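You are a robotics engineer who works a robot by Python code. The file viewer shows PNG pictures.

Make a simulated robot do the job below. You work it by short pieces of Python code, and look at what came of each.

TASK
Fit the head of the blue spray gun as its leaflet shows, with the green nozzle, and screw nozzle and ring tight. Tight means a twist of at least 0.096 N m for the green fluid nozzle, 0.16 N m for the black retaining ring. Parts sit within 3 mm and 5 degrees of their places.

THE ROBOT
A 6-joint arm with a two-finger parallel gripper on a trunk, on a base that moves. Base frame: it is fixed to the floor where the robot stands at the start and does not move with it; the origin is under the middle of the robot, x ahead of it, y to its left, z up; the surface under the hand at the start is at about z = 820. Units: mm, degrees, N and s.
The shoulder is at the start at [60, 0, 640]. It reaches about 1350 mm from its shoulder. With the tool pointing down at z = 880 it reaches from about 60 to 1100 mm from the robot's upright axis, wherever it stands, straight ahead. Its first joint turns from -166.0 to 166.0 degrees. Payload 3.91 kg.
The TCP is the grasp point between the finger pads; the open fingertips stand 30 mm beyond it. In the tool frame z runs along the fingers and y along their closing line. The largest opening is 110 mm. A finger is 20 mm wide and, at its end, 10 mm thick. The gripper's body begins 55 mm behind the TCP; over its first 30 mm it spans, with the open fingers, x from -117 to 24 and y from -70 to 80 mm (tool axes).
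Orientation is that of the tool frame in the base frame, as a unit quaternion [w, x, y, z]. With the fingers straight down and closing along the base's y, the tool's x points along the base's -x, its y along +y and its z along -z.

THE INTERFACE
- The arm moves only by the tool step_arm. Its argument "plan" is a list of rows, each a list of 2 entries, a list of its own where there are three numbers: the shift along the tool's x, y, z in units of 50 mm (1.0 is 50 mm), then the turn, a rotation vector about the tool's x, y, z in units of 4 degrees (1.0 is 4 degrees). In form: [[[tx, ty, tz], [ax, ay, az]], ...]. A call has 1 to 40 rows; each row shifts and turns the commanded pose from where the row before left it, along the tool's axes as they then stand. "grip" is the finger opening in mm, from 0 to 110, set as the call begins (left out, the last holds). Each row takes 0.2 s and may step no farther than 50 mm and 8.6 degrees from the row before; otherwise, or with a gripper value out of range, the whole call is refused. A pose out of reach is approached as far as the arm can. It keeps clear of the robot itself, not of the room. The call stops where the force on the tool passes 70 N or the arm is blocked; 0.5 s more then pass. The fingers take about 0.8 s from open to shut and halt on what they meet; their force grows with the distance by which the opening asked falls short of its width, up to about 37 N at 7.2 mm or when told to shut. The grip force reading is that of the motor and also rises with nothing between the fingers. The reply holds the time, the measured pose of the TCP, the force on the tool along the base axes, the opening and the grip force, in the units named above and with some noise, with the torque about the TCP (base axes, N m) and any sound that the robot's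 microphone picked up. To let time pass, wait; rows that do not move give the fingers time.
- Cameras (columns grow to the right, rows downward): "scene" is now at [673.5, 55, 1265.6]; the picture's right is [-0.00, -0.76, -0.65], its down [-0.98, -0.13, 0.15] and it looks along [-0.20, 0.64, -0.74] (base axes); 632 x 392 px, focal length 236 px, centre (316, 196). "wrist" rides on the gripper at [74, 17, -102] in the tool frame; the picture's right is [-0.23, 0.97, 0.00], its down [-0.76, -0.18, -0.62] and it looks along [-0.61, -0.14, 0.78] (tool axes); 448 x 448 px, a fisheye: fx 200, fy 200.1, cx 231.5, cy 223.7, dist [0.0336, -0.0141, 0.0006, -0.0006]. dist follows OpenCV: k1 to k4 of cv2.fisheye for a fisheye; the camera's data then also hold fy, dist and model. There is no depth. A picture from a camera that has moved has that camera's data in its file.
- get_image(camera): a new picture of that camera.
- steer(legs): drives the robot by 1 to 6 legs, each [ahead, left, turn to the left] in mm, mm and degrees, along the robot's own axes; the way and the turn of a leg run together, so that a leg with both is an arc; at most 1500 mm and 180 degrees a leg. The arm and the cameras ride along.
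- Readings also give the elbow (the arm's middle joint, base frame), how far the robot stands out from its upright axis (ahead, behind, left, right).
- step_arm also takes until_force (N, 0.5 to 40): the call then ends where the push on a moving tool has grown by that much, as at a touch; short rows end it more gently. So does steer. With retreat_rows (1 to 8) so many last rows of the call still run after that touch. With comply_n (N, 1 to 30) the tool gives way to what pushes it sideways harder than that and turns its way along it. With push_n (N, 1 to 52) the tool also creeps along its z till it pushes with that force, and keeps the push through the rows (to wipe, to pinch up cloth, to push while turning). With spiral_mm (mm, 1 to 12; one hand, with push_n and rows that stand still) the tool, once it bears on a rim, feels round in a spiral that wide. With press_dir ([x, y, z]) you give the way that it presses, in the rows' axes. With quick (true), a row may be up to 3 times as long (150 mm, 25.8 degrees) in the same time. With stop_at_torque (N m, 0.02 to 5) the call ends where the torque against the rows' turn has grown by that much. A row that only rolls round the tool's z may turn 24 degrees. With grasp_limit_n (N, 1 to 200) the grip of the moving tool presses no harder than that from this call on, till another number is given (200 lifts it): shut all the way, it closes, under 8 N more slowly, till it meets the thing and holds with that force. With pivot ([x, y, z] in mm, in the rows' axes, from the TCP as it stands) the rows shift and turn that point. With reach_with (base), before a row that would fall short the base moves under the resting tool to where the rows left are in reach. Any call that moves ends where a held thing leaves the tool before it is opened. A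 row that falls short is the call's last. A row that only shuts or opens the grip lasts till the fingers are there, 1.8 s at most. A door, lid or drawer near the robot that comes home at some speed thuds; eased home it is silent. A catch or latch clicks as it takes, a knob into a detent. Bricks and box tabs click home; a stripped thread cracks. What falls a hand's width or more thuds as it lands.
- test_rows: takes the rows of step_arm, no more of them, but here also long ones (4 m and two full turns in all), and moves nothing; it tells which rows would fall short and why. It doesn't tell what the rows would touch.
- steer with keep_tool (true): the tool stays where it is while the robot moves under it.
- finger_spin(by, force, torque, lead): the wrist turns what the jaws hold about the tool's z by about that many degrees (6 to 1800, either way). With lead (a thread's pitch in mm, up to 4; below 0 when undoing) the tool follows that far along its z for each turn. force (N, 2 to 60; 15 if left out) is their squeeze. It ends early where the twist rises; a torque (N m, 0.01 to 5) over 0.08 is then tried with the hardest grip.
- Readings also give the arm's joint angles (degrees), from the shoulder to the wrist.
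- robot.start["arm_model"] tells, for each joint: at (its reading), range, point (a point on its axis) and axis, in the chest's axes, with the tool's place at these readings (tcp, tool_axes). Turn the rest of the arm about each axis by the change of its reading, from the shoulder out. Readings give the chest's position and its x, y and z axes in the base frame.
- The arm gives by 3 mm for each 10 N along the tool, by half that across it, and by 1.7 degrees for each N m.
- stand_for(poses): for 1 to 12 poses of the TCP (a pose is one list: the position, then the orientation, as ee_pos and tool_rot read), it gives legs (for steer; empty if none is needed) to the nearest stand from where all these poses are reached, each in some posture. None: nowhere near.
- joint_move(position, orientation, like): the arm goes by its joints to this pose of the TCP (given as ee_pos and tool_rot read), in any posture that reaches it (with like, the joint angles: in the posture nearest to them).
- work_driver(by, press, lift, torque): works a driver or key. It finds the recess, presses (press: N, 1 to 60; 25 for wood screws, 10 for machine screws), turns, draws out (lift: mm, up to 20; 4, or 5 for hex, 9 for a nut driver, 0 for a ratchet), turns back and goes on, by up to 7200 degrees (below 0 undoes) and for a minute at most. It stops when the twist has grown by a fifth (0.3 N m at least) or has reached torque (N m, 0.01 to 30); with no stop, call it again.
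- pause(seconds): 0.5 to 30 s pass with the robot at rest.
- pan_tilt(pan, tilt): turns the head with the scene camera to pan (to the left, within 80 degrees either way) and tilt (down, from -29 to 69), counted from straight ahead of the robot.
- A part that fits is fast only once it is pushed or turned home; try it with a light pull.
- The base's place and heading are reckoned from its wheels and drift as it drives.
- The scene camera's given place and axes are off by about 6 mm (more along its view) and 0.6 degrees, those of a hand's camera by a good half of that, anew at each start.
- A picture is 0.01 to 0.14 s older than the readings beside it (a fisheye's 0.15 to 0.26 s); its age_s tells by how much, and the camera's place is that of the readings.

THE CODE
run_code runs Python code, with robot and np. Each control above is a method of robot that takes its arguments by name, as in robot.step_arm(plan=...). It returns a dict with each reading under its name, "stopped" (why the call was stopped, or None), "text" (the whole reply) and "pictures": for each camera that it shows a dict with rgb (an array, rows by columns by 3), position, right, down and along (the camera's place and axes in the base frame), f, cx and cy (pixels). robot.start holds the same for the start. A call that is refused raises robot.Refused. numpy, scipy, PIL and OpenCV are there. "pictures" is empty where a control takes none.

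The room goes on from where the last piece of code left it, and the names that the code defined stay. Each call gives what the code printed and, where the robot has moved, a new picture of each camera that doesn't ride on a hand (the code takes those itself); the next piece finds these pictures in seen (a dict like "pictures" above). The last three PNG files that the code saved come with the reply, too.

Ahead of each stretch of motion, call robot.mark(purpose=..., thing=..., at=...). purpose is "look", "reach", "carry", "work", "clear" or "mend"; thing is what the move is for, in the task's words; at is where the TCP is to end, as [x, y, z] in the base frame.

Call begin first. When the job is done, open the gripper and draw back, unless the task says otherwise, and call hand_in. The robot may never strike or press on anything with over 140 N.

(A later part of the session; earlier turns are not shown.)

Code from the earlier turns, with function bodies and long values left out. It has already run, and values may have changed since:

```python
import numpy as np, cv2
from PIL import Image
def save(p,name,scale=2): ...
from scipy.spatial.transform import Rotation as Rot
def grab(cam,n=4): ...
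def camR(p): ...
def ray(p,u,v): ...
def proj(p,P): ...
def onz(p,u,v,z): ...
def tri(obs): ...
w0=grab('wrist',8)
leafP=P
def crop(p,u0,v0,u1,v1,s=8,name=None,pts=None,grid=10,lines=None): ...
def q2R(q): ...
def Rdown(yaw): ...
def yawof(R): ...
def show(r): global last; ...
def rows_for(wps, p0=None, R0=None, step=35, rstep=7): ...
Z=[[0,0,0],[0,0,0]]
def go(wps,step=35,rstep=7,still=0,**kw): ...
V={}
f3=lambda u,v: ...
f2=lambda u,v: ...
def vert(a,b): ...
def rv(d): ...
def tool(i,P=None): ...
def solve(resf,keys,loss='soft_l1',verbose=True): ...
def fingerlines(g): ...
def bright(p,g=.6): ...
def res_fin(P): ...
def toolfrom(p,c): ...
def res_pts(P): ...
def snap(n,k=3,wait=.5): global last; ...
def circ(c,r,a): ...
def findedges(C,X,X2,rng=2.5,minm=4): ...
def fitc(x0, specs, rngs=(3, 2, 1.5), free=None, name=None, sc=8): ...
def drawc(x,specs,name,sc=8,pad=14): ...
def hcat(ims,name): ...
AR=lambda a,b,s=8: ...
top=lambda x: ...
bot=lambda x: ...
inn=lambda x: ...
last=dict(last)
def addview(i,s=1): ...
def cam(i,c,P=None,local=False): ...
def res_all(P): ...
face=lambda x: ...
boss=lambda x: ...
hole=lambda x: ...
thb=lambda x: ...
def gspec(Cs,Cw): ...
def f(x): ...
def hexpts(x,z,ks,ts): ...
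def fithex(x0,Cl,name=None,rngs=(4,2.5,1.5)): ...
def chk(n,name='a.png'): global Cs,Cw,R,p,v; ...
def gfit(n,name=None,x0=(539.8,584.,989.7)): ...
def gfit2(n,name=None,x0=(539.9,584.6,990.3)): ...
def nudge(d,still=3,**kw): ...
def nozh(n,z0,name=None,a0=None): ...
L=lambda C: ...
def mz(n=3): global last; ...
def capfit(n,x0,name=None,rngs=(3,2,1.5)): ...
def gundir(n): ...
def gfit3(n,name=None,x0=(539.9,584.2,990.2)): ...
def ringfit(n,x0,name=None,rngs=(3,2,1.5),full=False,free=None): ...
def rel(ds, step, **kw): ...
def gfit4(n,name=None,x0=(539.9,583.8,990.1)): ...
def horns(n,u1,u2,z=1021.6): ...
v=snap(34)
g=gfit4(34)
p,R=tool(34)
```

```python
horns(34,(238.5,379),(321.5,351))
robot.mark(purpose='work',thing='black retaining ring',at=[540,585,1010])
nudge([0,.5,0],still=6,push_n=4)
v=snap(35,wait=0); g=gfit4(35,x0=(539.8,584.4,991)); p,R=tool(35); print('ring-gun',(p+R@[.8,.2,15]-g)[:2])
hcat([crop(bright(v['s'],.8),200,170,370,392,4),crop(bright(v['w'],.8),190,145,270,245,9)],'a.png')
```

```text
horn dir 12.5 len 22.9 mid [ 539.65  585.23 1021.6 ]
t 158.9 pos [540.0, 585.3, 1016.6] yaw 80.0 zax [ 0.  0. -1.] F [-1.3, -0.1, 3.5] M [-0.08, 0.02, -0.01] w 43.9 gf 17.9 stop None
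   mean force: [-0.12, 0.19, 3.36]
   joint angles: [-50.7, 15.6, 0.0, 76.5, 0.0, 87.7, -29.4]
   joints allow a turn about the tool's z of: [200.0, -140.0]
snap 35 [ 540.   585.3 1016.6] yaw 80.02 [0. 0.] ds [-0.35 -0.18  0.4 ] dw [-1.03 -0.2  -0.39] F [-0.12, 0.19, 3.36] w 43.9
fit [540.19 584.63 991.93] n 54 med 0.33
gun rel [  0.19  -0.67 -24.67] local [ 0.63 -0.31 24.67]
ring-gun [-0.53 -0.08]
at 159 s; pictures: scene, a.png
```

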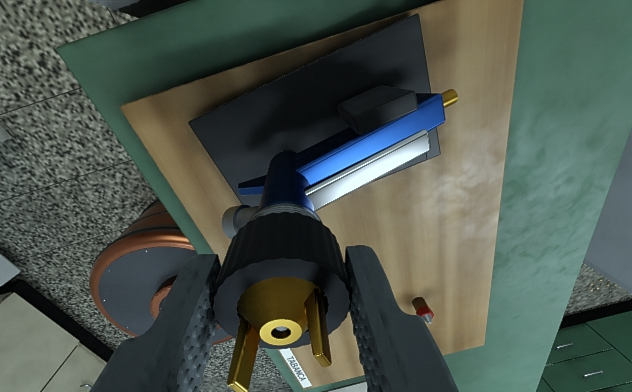

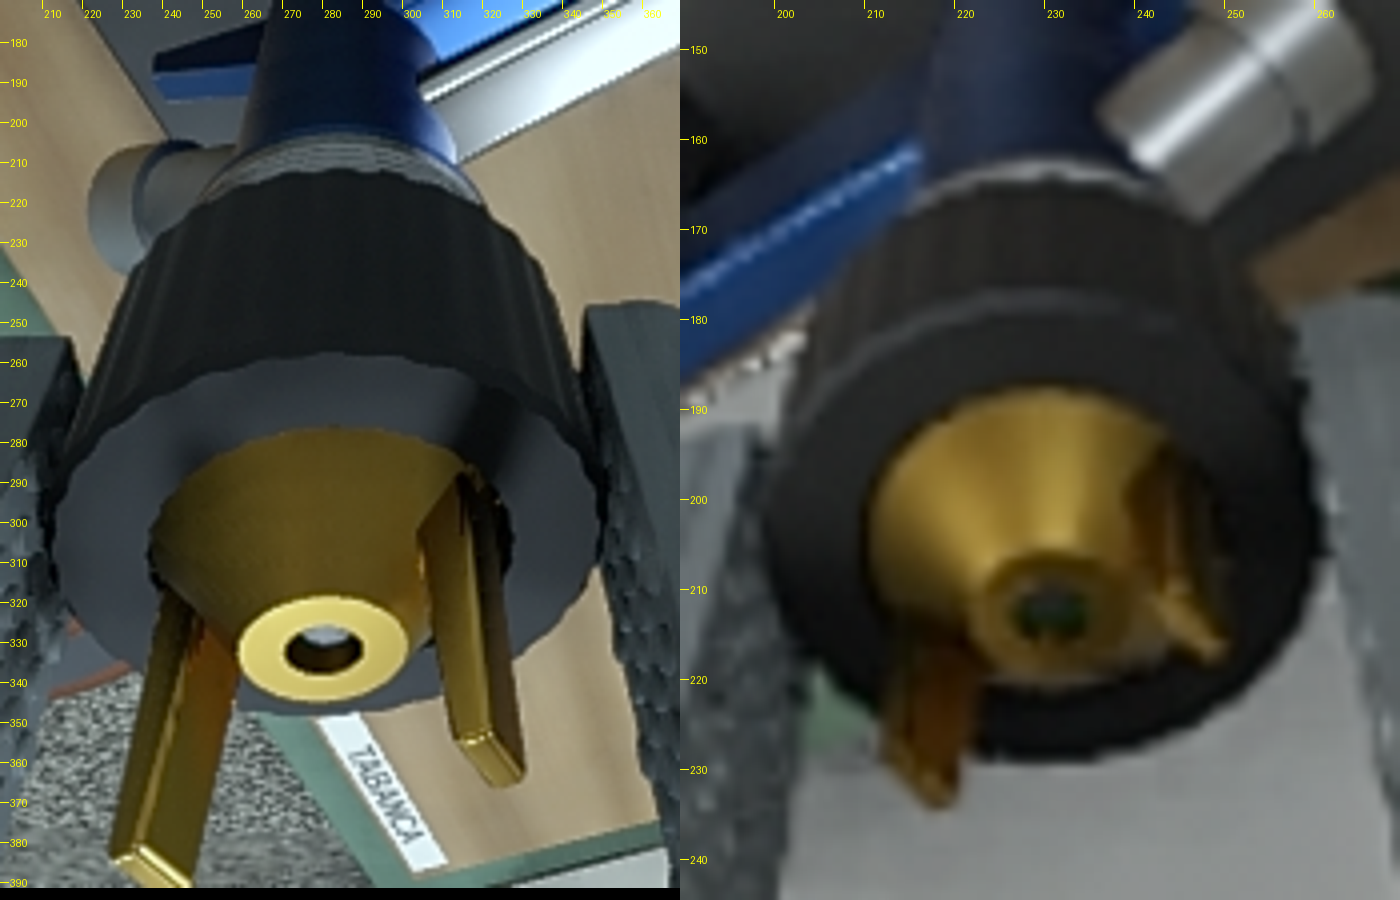

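```python
show(robot.step_arm(plan=[[[0,0,0],[0,0,3]]]*14+[Z]*2,push_n=4,stop_at_torque=0.15,pivot=[.8,.2,0]))
v=snap(36); g=gfit4(36,x0=(539.8,584.4,991)); p,R=tool(36); print('ring-gun',(p+R@[.8,.2,15]-g)[:2])
hcat([crop(bright(v['s'],.8),200,170,370,392,4),crop(bright(v['w'],.8),190,145,270,245,9)],'a.png')
```

```text
t 162.3 pos [540.9, 583.5, 1016.9] yaw -87.9 zax [-0.  0. -1.] F [-0.9, -2.4, 4.1] M [0.03, -0.02, 0.02] w 43.9 gf 17.9 stop None
   mean force: [-1.49, -2.74, 3.88]
   joint angles: [-50.6, 15.4, 0.0, 76.8, 0.0, 87.6, 138.5]
   joints allow a turn about the tool's z of: [30.0, -310.0]
snap 36 [ 540.9  583.5 1016.9] yaw -88.06 [-0.05  2.83] ds [-0.51 -0.28 -0.59] dw [-0.62 -0.44 -0.23] F [-1.13, -3.21, 4.05] w 43.9
fit [541.   584.81 991.48] n 62 med 0.29
gun rel [  0.1    1.31 -25.42] local [ 1.23  0.15 25.42]
ring-gun [ 0.07 -0.46]
at 163 s; pictures: scene, a.png
```

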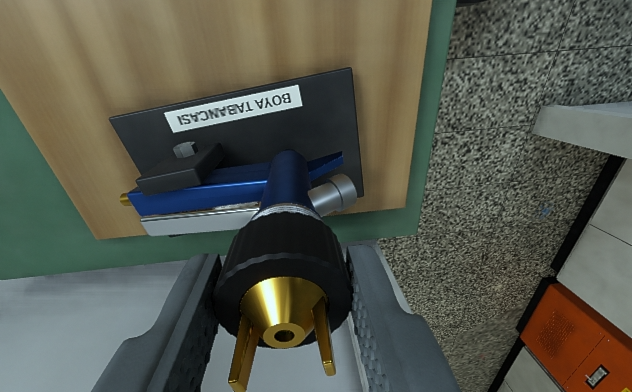

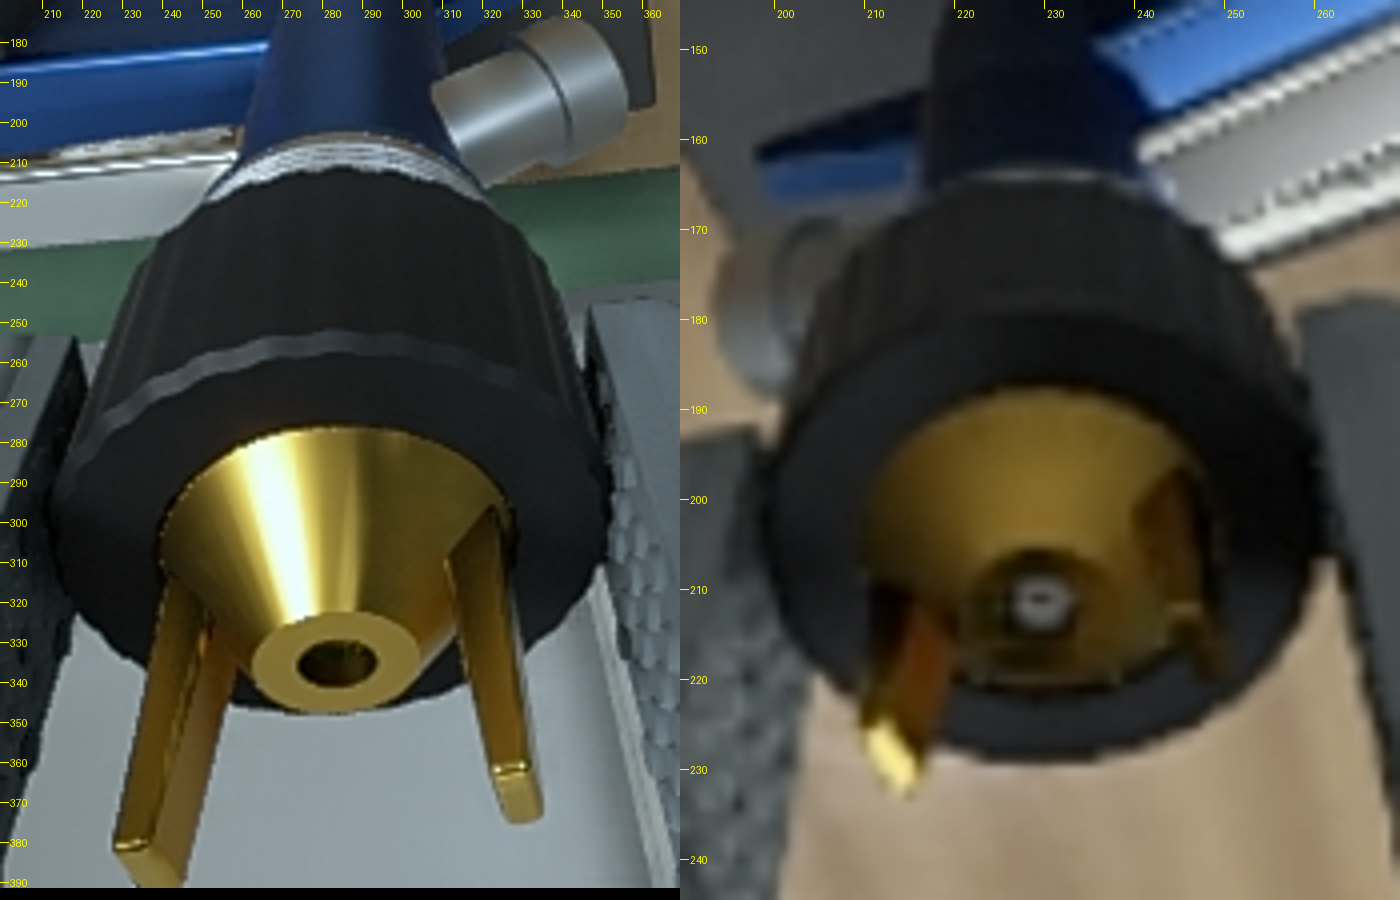

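```python
Ls,Lw=cam(35,'s',local=True),cam(35,'w',local=True)
print(tri([(Ls,280.5,331.5),(Lw,230.7,212.6)]),tri([(Ls,283.7,335.3),(Lw,229.5,212.3)]))
horns(36,(236.5,387),(328.7,368))
r=show(robot.finger_spin(by=360,force=15,torque=0.22,lead=1.5))
v=snap(37); p,R=tool(37)
hcat([crop(bright(v['s'],.8),200,170,370,392,4),crop(bright(v['w'],.8),190,145,270,245,9)],'a.png')
def ringfit2(n,z,name=None):
    Cs,Cw=cam(n,'s'),cam(n,'w'); p,R=tool(n); y=yawof(R)
    ri=lambda x:(x[:3],14.33); ro_=lambda x:(x[:3],21.35); rb=lambda x:(x[:3]-[0,0,22.6],22.2)
    x=fitc([p[0],p[1],z],[(Cs,ri,y+AR(-60,60,5)),(Cw,ri,y+AR(120,240,5)),(Cw,ro_,y+AR(-60,60,5)),(Cs,rb,y+AR(-55,55,5)),(Cs,ro_,y+AR(-55,55,5))],name=name,rngs=(4,3,2,1.25)); print('ring rel',x[:3]-p,'local',R.T@(x[:3]-p)); return x
ringfit2(36,1003); ringfit2(37,1001.3,'b.png')
```

```text
(array([0.46, 0.75, 6.19]), [0.0918919843949187, 0.09189198439491555]) (array([ 1.34, -0.  ,  5.56]), [0.04006559483574849, 0.040065594835747315])
horn dir 13.0 len 23.8 mid [ 540.83  585.7  1021.6 ]
t 181.5 pos [540.6, 585.4, 1015.4] yaw -88.1 zax [-0.01 -0.   -1.  ] F [-0.7, -0.3, 0.6] M [-0.02, -0.03, 0.0] w 67.0 gf 0.1 stop None
   mean force: [-0.3, -0.98, -0.82]
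   joint angles: [-50.6, 15.6, 0.0, 76.6, 0.2, 87.8, 138.7]
   fingers rolled: 360.0
   strokes: 3
snap 37 [ 540.6  585.3 1015.3] yaw -88.06 [-5.66 -0.1 ] ds [-0.09 -0.73  0.51] dw [-1.22 -2.01  0.38] F [-0.25, 0.53, -0.47] w 67.0
fit [ 540.86  584.3  1003.26] n 115 med 0.27
ring rel [ -0.04   0.8  -13.64] local [ 0.76 -0.02 13.65]
fit [ 540.41  585.13 1001.76] n 80 med 0.25
ring rel [ -0.19  -0.17 -13.54] local [-0.16 -0.11 13.54]
at 182 s; pictures: scene, a.png, b.png
```

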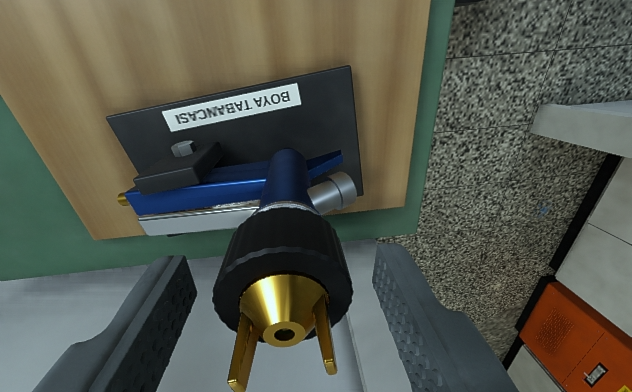

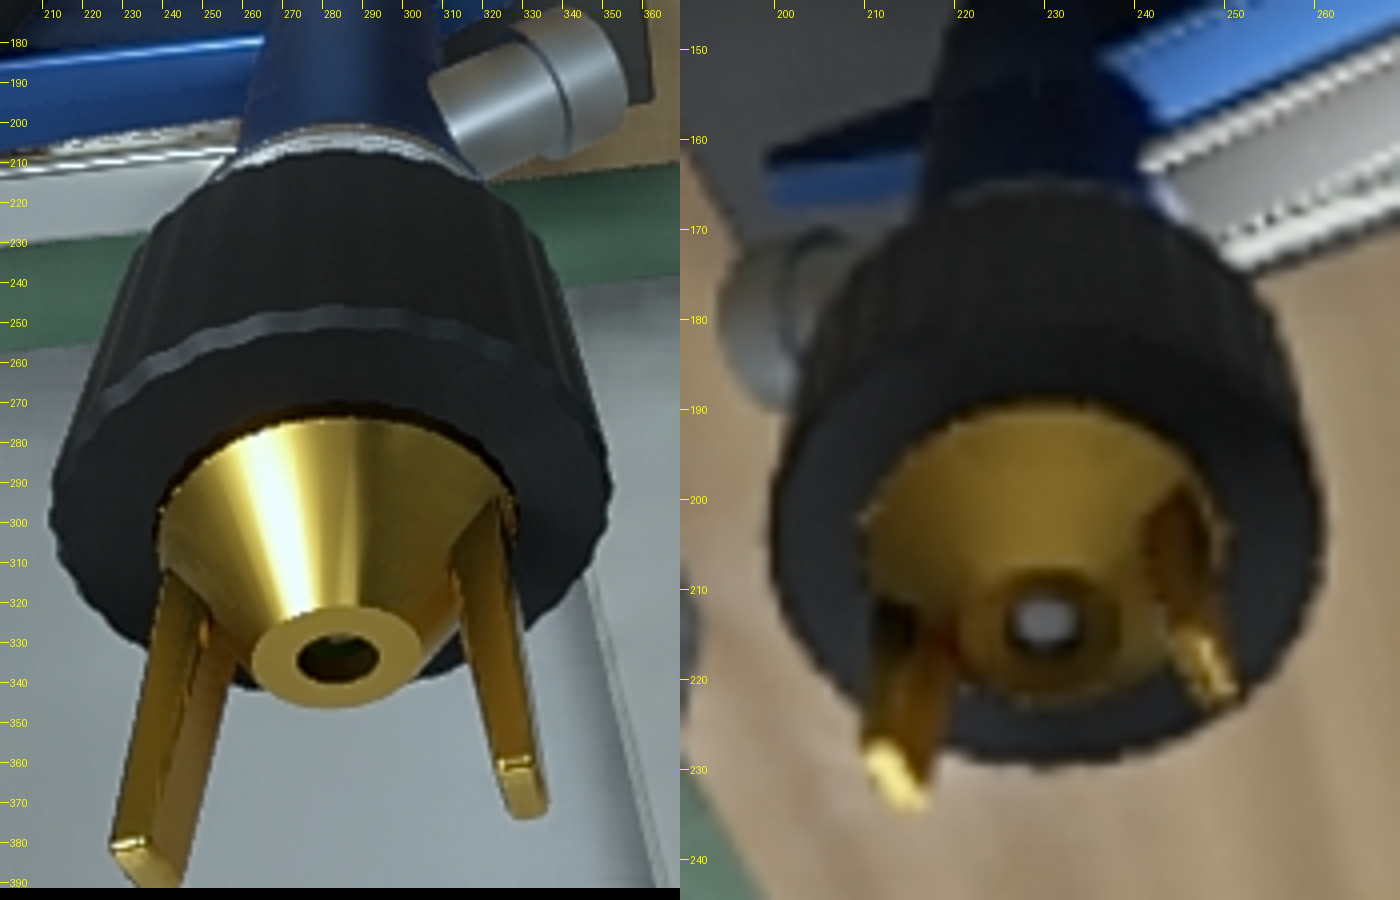

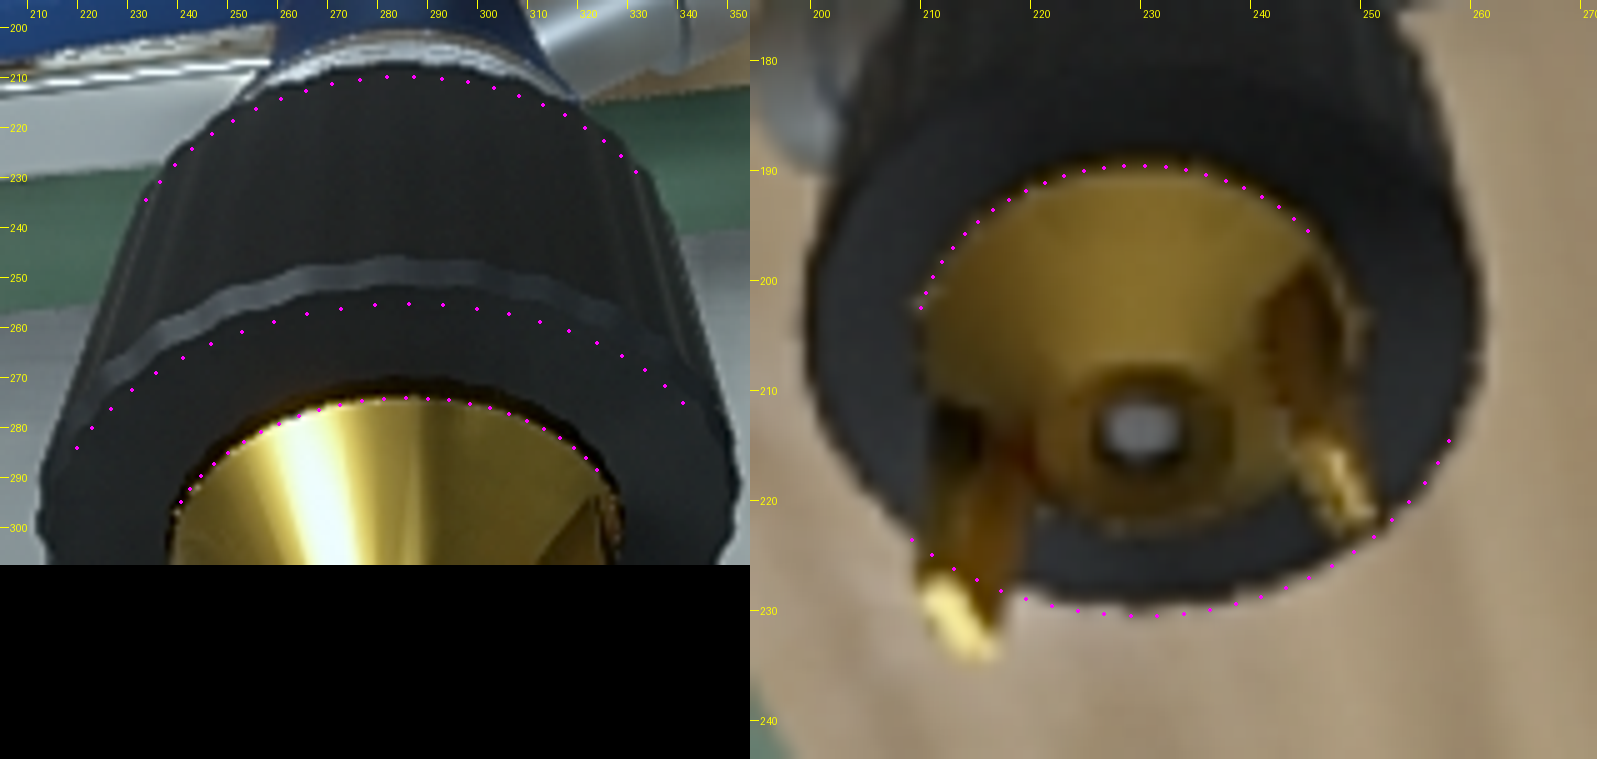

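```python
def ringfit2(n,z,name=None,xy=None):
    Cs,Cw=cam(n,'s'),cam(n,'w'); p,R=tool(n); y=yawof(R)
    ro_=lambda x:(x[:3],21.35); rb=lambda x:(x[:3]-[0,0,22.6],22.2)
    x=fitc([*(p[:2] if xy is None else xy),z],[(Cw,ro_,y+AR(-40,40,4)),(Cs,rb,y+AR(-55,55,4)),(Cs,ro_,y+AR(-55,55,5))],name=name,rngs=(3,2,1.25)); print('ring rel',x[:3]-p,'local',R.T@(x[:3]-p)); return x
x36=ringfit2(36,1003); x37=ringfit2(37,1000.3); print(tri([(Ls,284,333.8),(Lw,229.8,213.8)]))
r=show(robot.finger_spin(by=1260,force=15,torque=0.23,lead=2.0))
v=snap(38); p,R=tool(38)
hcat([crop(bright(v['s'],.8),200,170,370,392,4),crop(bright(v['w'],.8),190,145,270,250,9)],'a.png')
```

```text
fit [ 540.77  584.19 1003.31] n 68 med 0.21
ring rel [ -0.13   0.69 -13.59] local [ 0.65 -0.11 13.59]
fit [ 540.39  584.63 1000.69] n 68 med 0.23
ring rel [ -0.21  -0.67 -14.61] local [-0.66 -0.15 14.61]
(array([ 0.26, -0.11,  5.32]), [0.09406417199789846, 0.09406417199790018])
t 236.1 pos [539.6, 583.7, 1010.1] yaw 66.3 zax [ 0. -0. -1.] F [0.4, 0.2, -0.2] M [-0.04, 0.03, -0.01] w 66.9 gf 0.1 stop the twist at the wrist rose to the torque asked for
   mean force: [-0.93, -0.27, -0.4]
   joint angles: [-50.7, 15.4, 0.0, 77.3, -0.2, 87.1, -15.7]
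   fingers rolled: 911.0
   strokes: 8
   stopped: the twist at the wrist rose to the torque asked for
snap 38 [ 539.2  584.2 1010.4] yaw 66.33 [ 1.09 -1.67] ds [-0.1  -0.05  0.55] dw [-0.51  0.17  0.7 ] F [-0.22, -0.42, -0.35] w 66.9
at 237 s; pictures: scene, a.png
```

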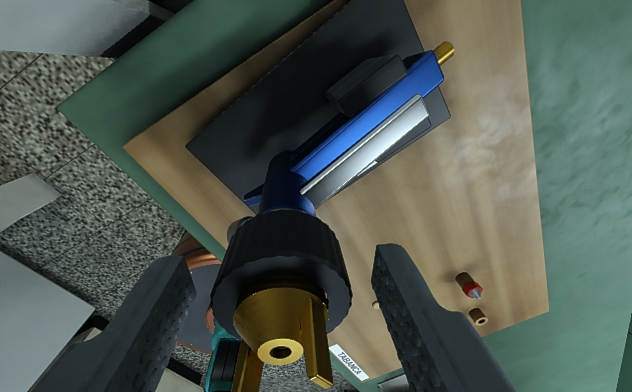

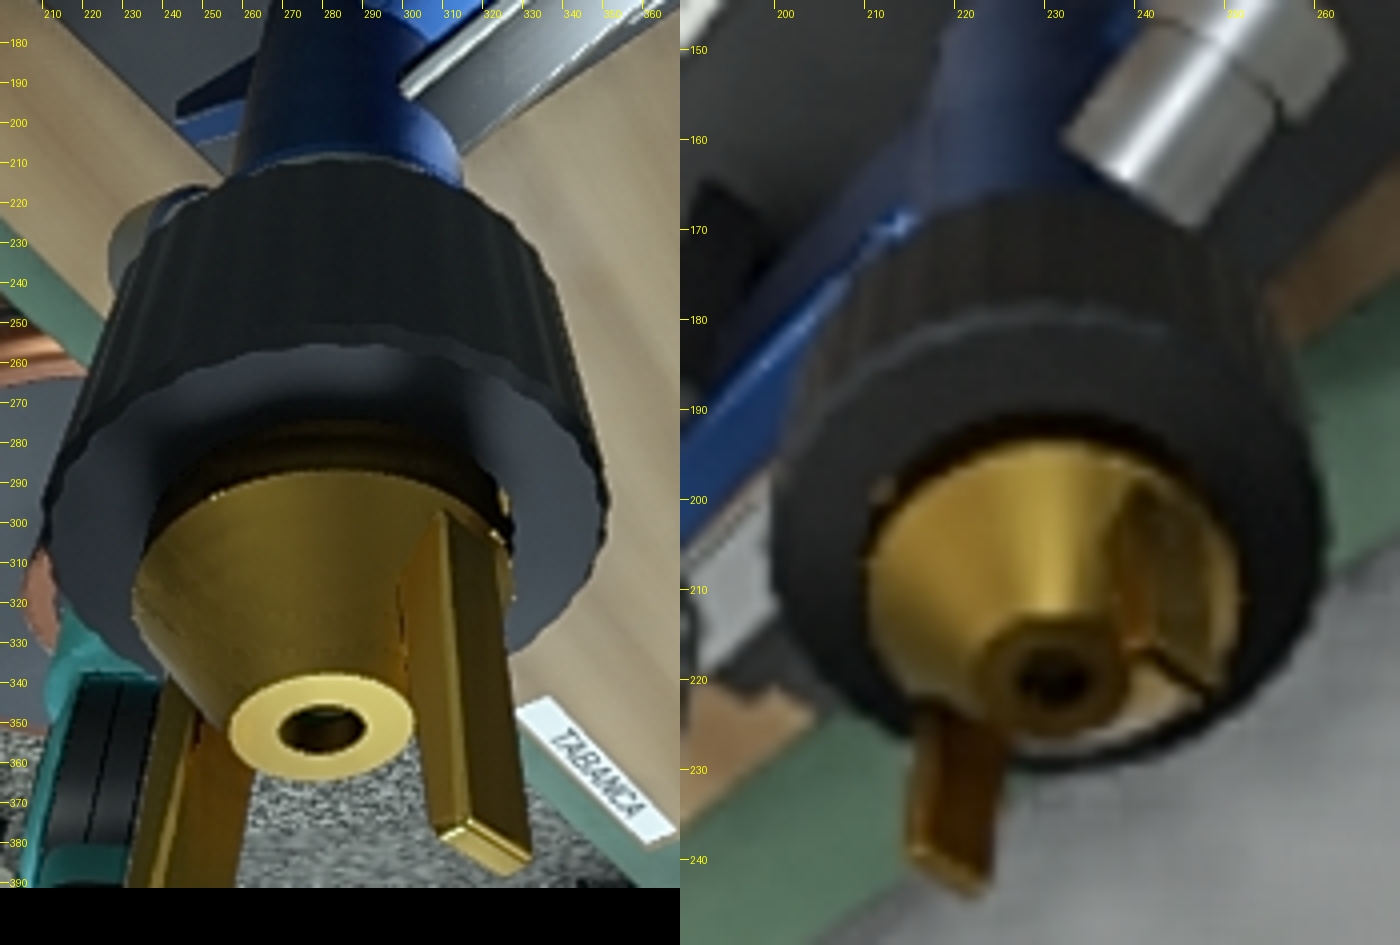

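```python
Cs,Cw=cam(38,'s'),cam(38,'w')
x38=ringfit2(38,996.6,'r1.png')
c,e=tri([(Cs,279.8,351.3),(Cw,230.7,220)]); h,e2=tri([(Cs,320.5,381),(Cw,244.5,220.5)]); hb=onz(Cw,219,241.5,h[2])
print(c,e,h,e2,hb,'dir',np.degrees(np.arctan2(*(h-c)[1::-1])),np.degrees(np.arctan2(*(h-hb)[1::-1])),'cap top over ring top',c[2]-x38[2])
```

```text
fit [539.05 584.58 997.03] n 68 med 0.28
ring rel [ -0.15   0.38 -13.37] local [-0.3   0.32 13.37]
[ 539.13  585.26 1010.48] [0.1703084911833779, 0.17030849118330638] [ 538.95  583.82 1016.57] [9.45580388158507, 9.455803881584941] [ 553.68  591.25 1016.57] dir -97.08992141425746 -153.23137091709734 cap top over ring top 13.452217210942308
at 237 s; pictures: r1.png
```

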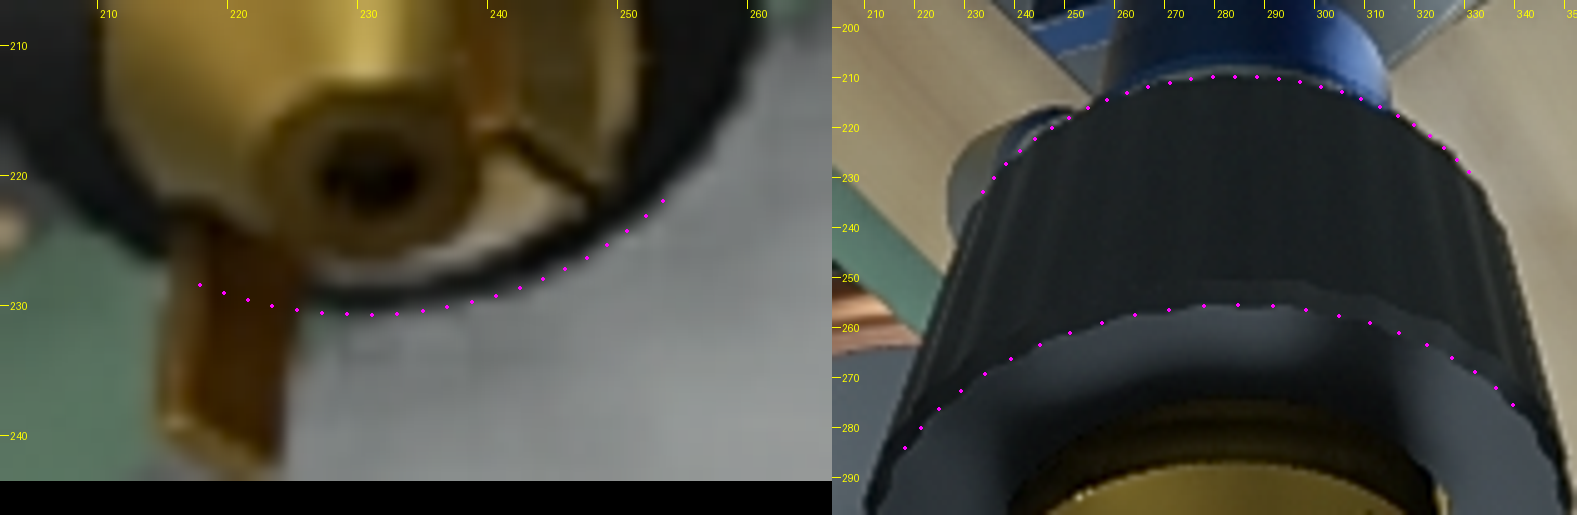

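```python
h,e2=tri([(Cs,320.5,381),(Cw,219,241.5)]); print(h,e2,'dir',np.degrees(np.arctan2(*(h-c)[1::-1])))
robot.mark(purpose='clear',thing='black retaining ring',at=[539,580,1085])
go([([539.3,584.3,1058],66.3),([539,580,1085],66.3)],step=22)
v=snap(39); Cs,Cw=cam(39,'s'),cam(39,'w')
def hornlines(C,c,a): 
    Rz=Rot.from_euler('z',a,degrees=True).as_matrix()
    return [proj(C,np.array([[s*10.7,-3.2,0],[s*13,-3.2,0],[s*13,3.2,0],[s*10.7,3.2,0],[s*10.7,-3.2,0]])@Rz.T+c) for s in (-1,1)]
hcat([crop(bright(Cs,.8),240,135,335,235,9),crop(bright(Cw,.8),200,135,260,200,14)],'a.png'); save(v['w'],'b.png',2)
```

```text
[ 550.59  587.94 1021.24] [0.08887698065079722, 0.08887698065088762] dir 13.136340833296353
t 238.0 pos [539.8, 580.4, 1084.3] yaw 66.3 zax [ 0. -0. -1.] F [0.1, 0.7, -0.5] M [-0.01, -0.03, 0.02] w 66.9 gf 0.0 stop None
   joint angles: [-50.5, 16.0, 0.0, 68.8, -0.1, 95.0, -15.9]
   joints allow a turn about the tool's z of: [180.0, -150.0]
snap 39 [ 538.4  580.1 1084.5] yaw 66.33 [ 1.09 -1.67] ds [0.89 0.06 0.25] dw [ 0.4  -0.39  0.87] F [-0.03, 0.38, 0.25] w 66.9
at 239 s; pictures: scene, a.png, b.png
```

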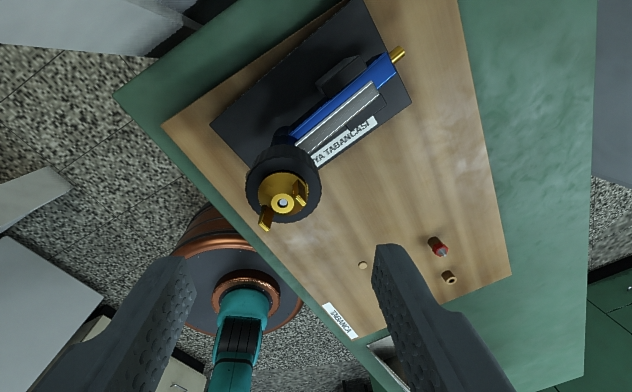

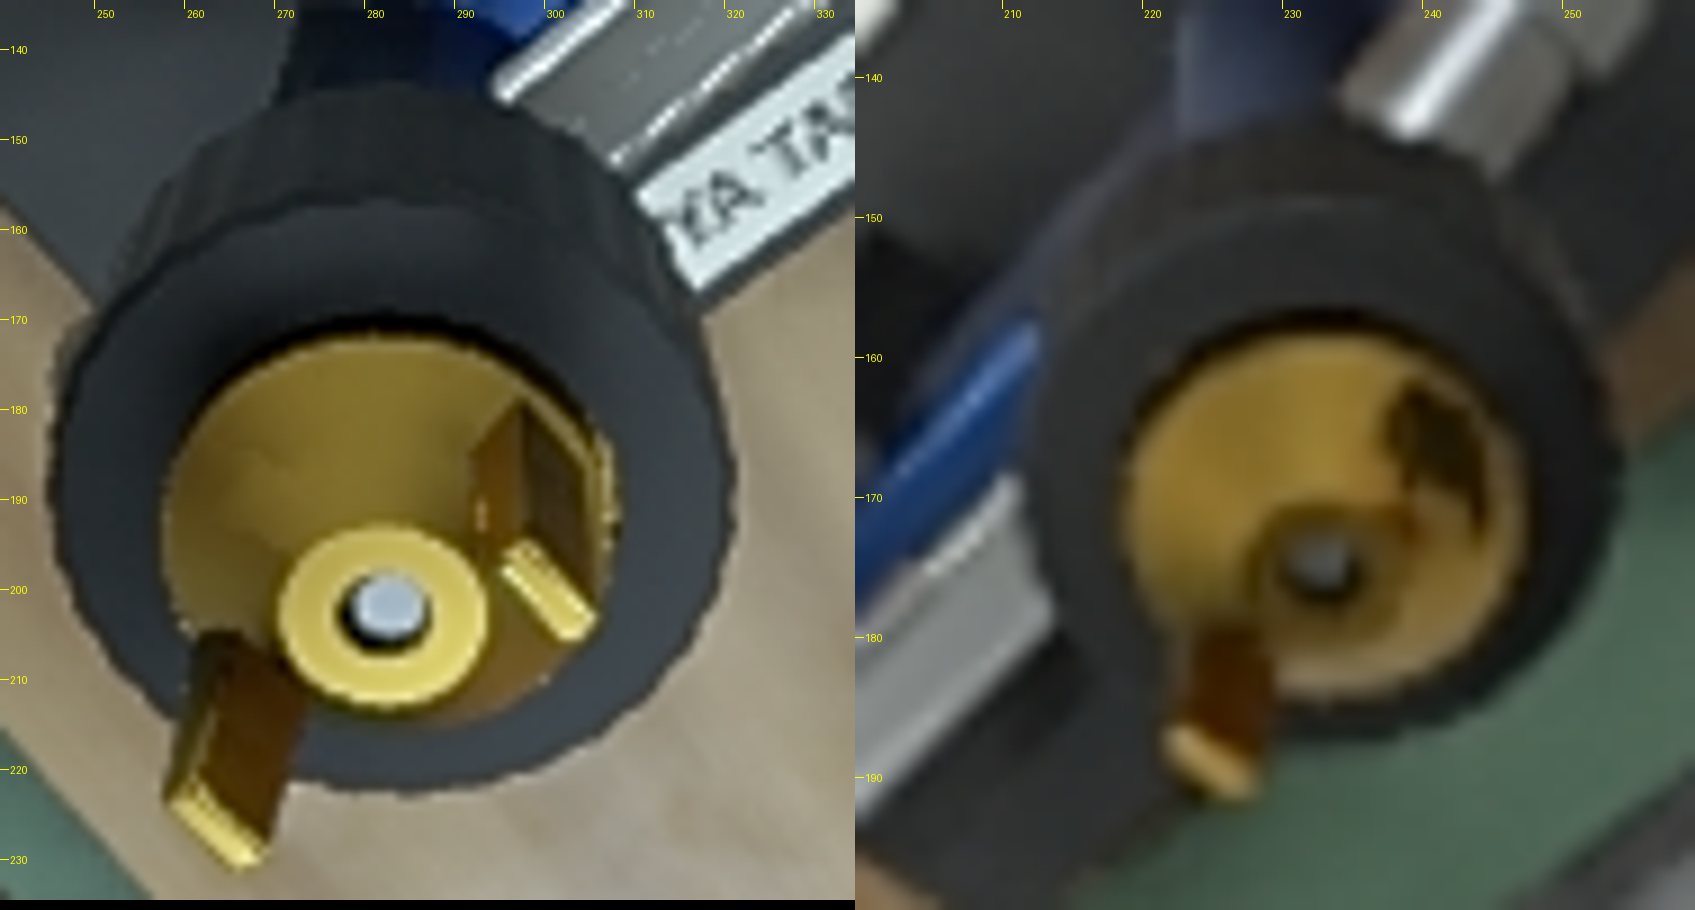

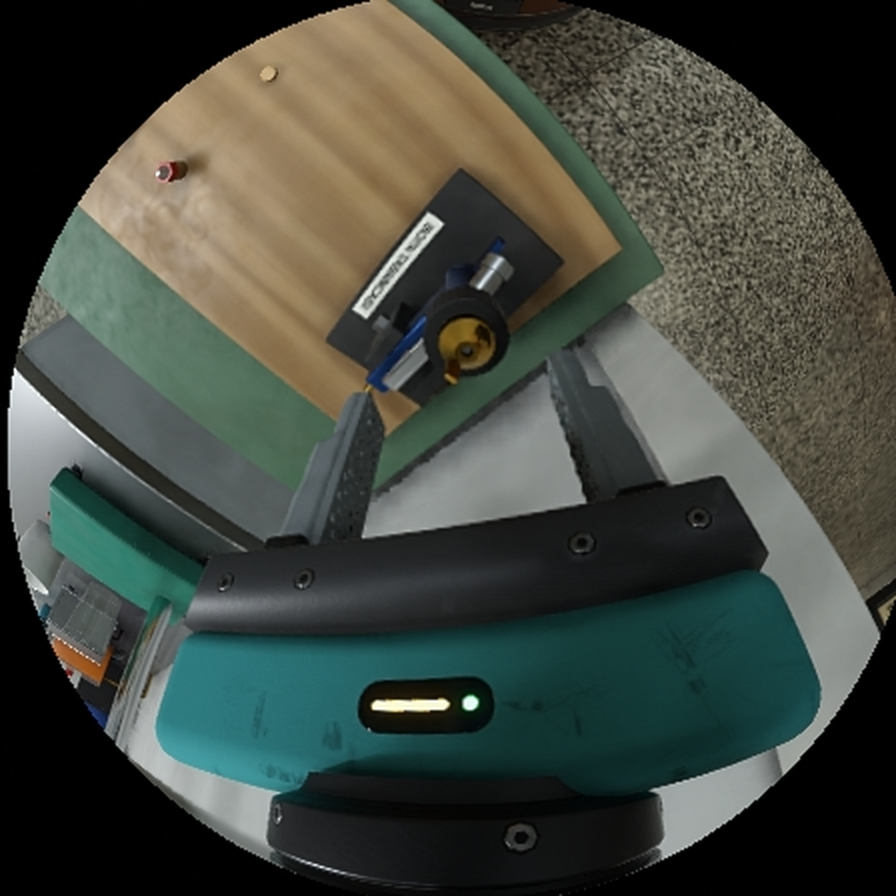

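```python
horns(39,(300.3,200.3),(263.3,226.3)); print(gundir(39))
ims=[]
for (u0,u1,v0,v1) in [(.27,.62,.54,.97),(.76,.97,.22,.55),(.62,.98,.6,.95)]:
    Wd=int((u1-u0)*1800*1.1);Hd=int((v1-v0)*1300*1.1)
    uu,vv=np.meshgrid(np.linspace(u0,u1,Wd),np.linspace(v0,v1,Hd))
    m=proj(w0,leafP[0]+uu[...,None]*(leafP[1]-leafP[0])+vv[...,None]*(leafP[3]-leafP[0])).astype(np.float32)
    ims.append(Image.fromarray(cv2.remap(((w0['rgb'].astype(int)+V[1]['w']['rgb'])//2).astype(np.uint8),m[...,0],m[...,1],cv2.INTER_CUBIC)))
hcat(ims,'l2.png')
robot.mark(purpose='clear',thing='blue spray gun',at=[525,530,1150])
go([([525,530,1150],66.3)],step=30)
```

```text
horn dir 12.7 len 23.5 mid [ 537.94  584.86 1021.6 ]
[np.float64(12.33749353757386), np.float64(12.34229974047218)]
t 239.8 pos [527.6, 530.9, 1149.7] yaw 66.3 zax [ 0. -0. -1.] F [0.5, 0.0, 0.3] M [0.01, 0.0, -0.01] w 66.9 gf 0.0 stop None
   joint angles: [-48.7, 12.5, 0.0, 66.6, -0.1, 100.7, -17.7]
   joints allow a turn about the tool's z of: [180.0, -150.0]
at 240 s; pictures: scene, l2.png
```

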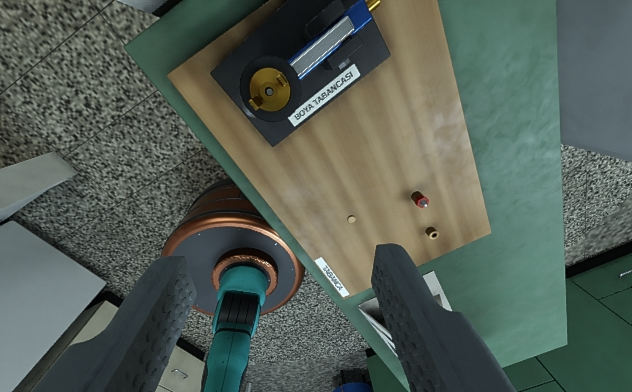

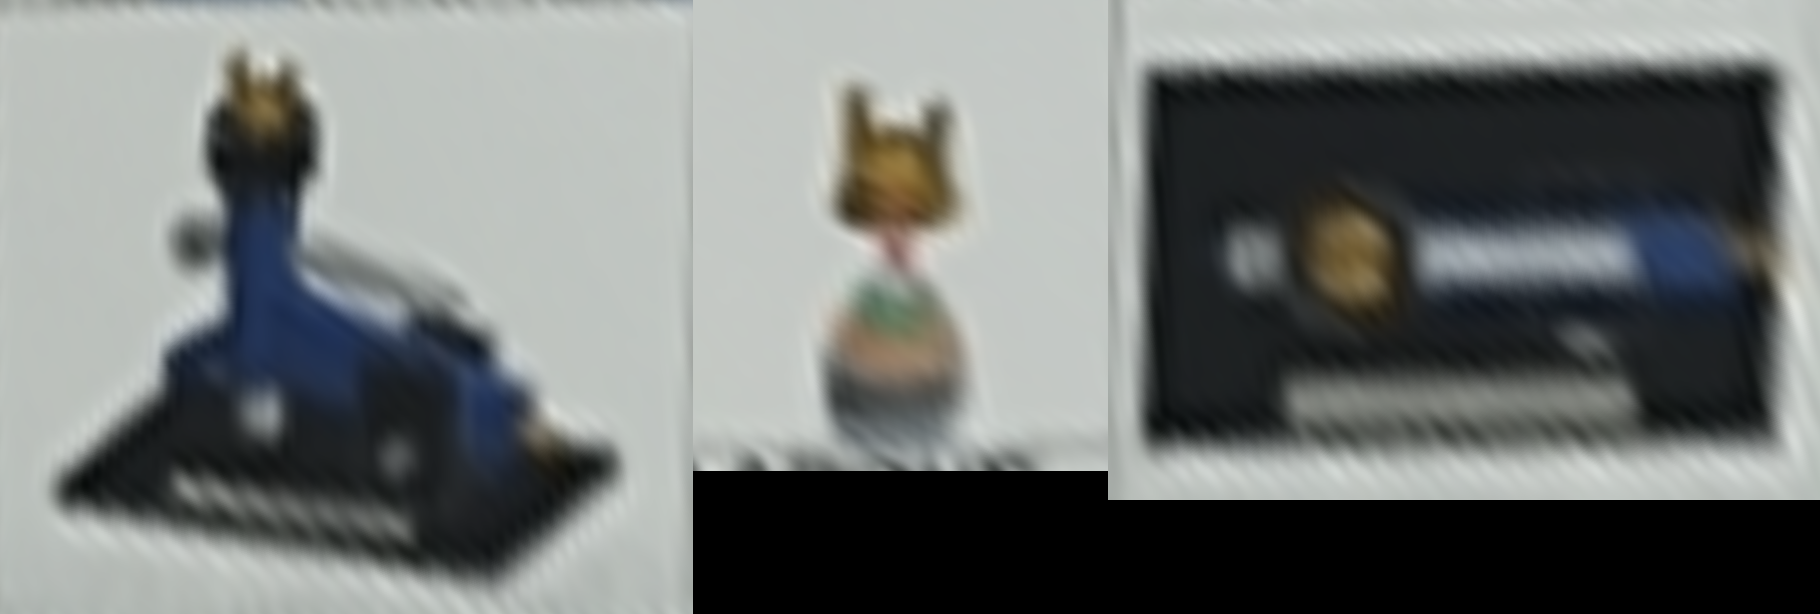

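Request:
hand_in()

```text
Handed in.
```

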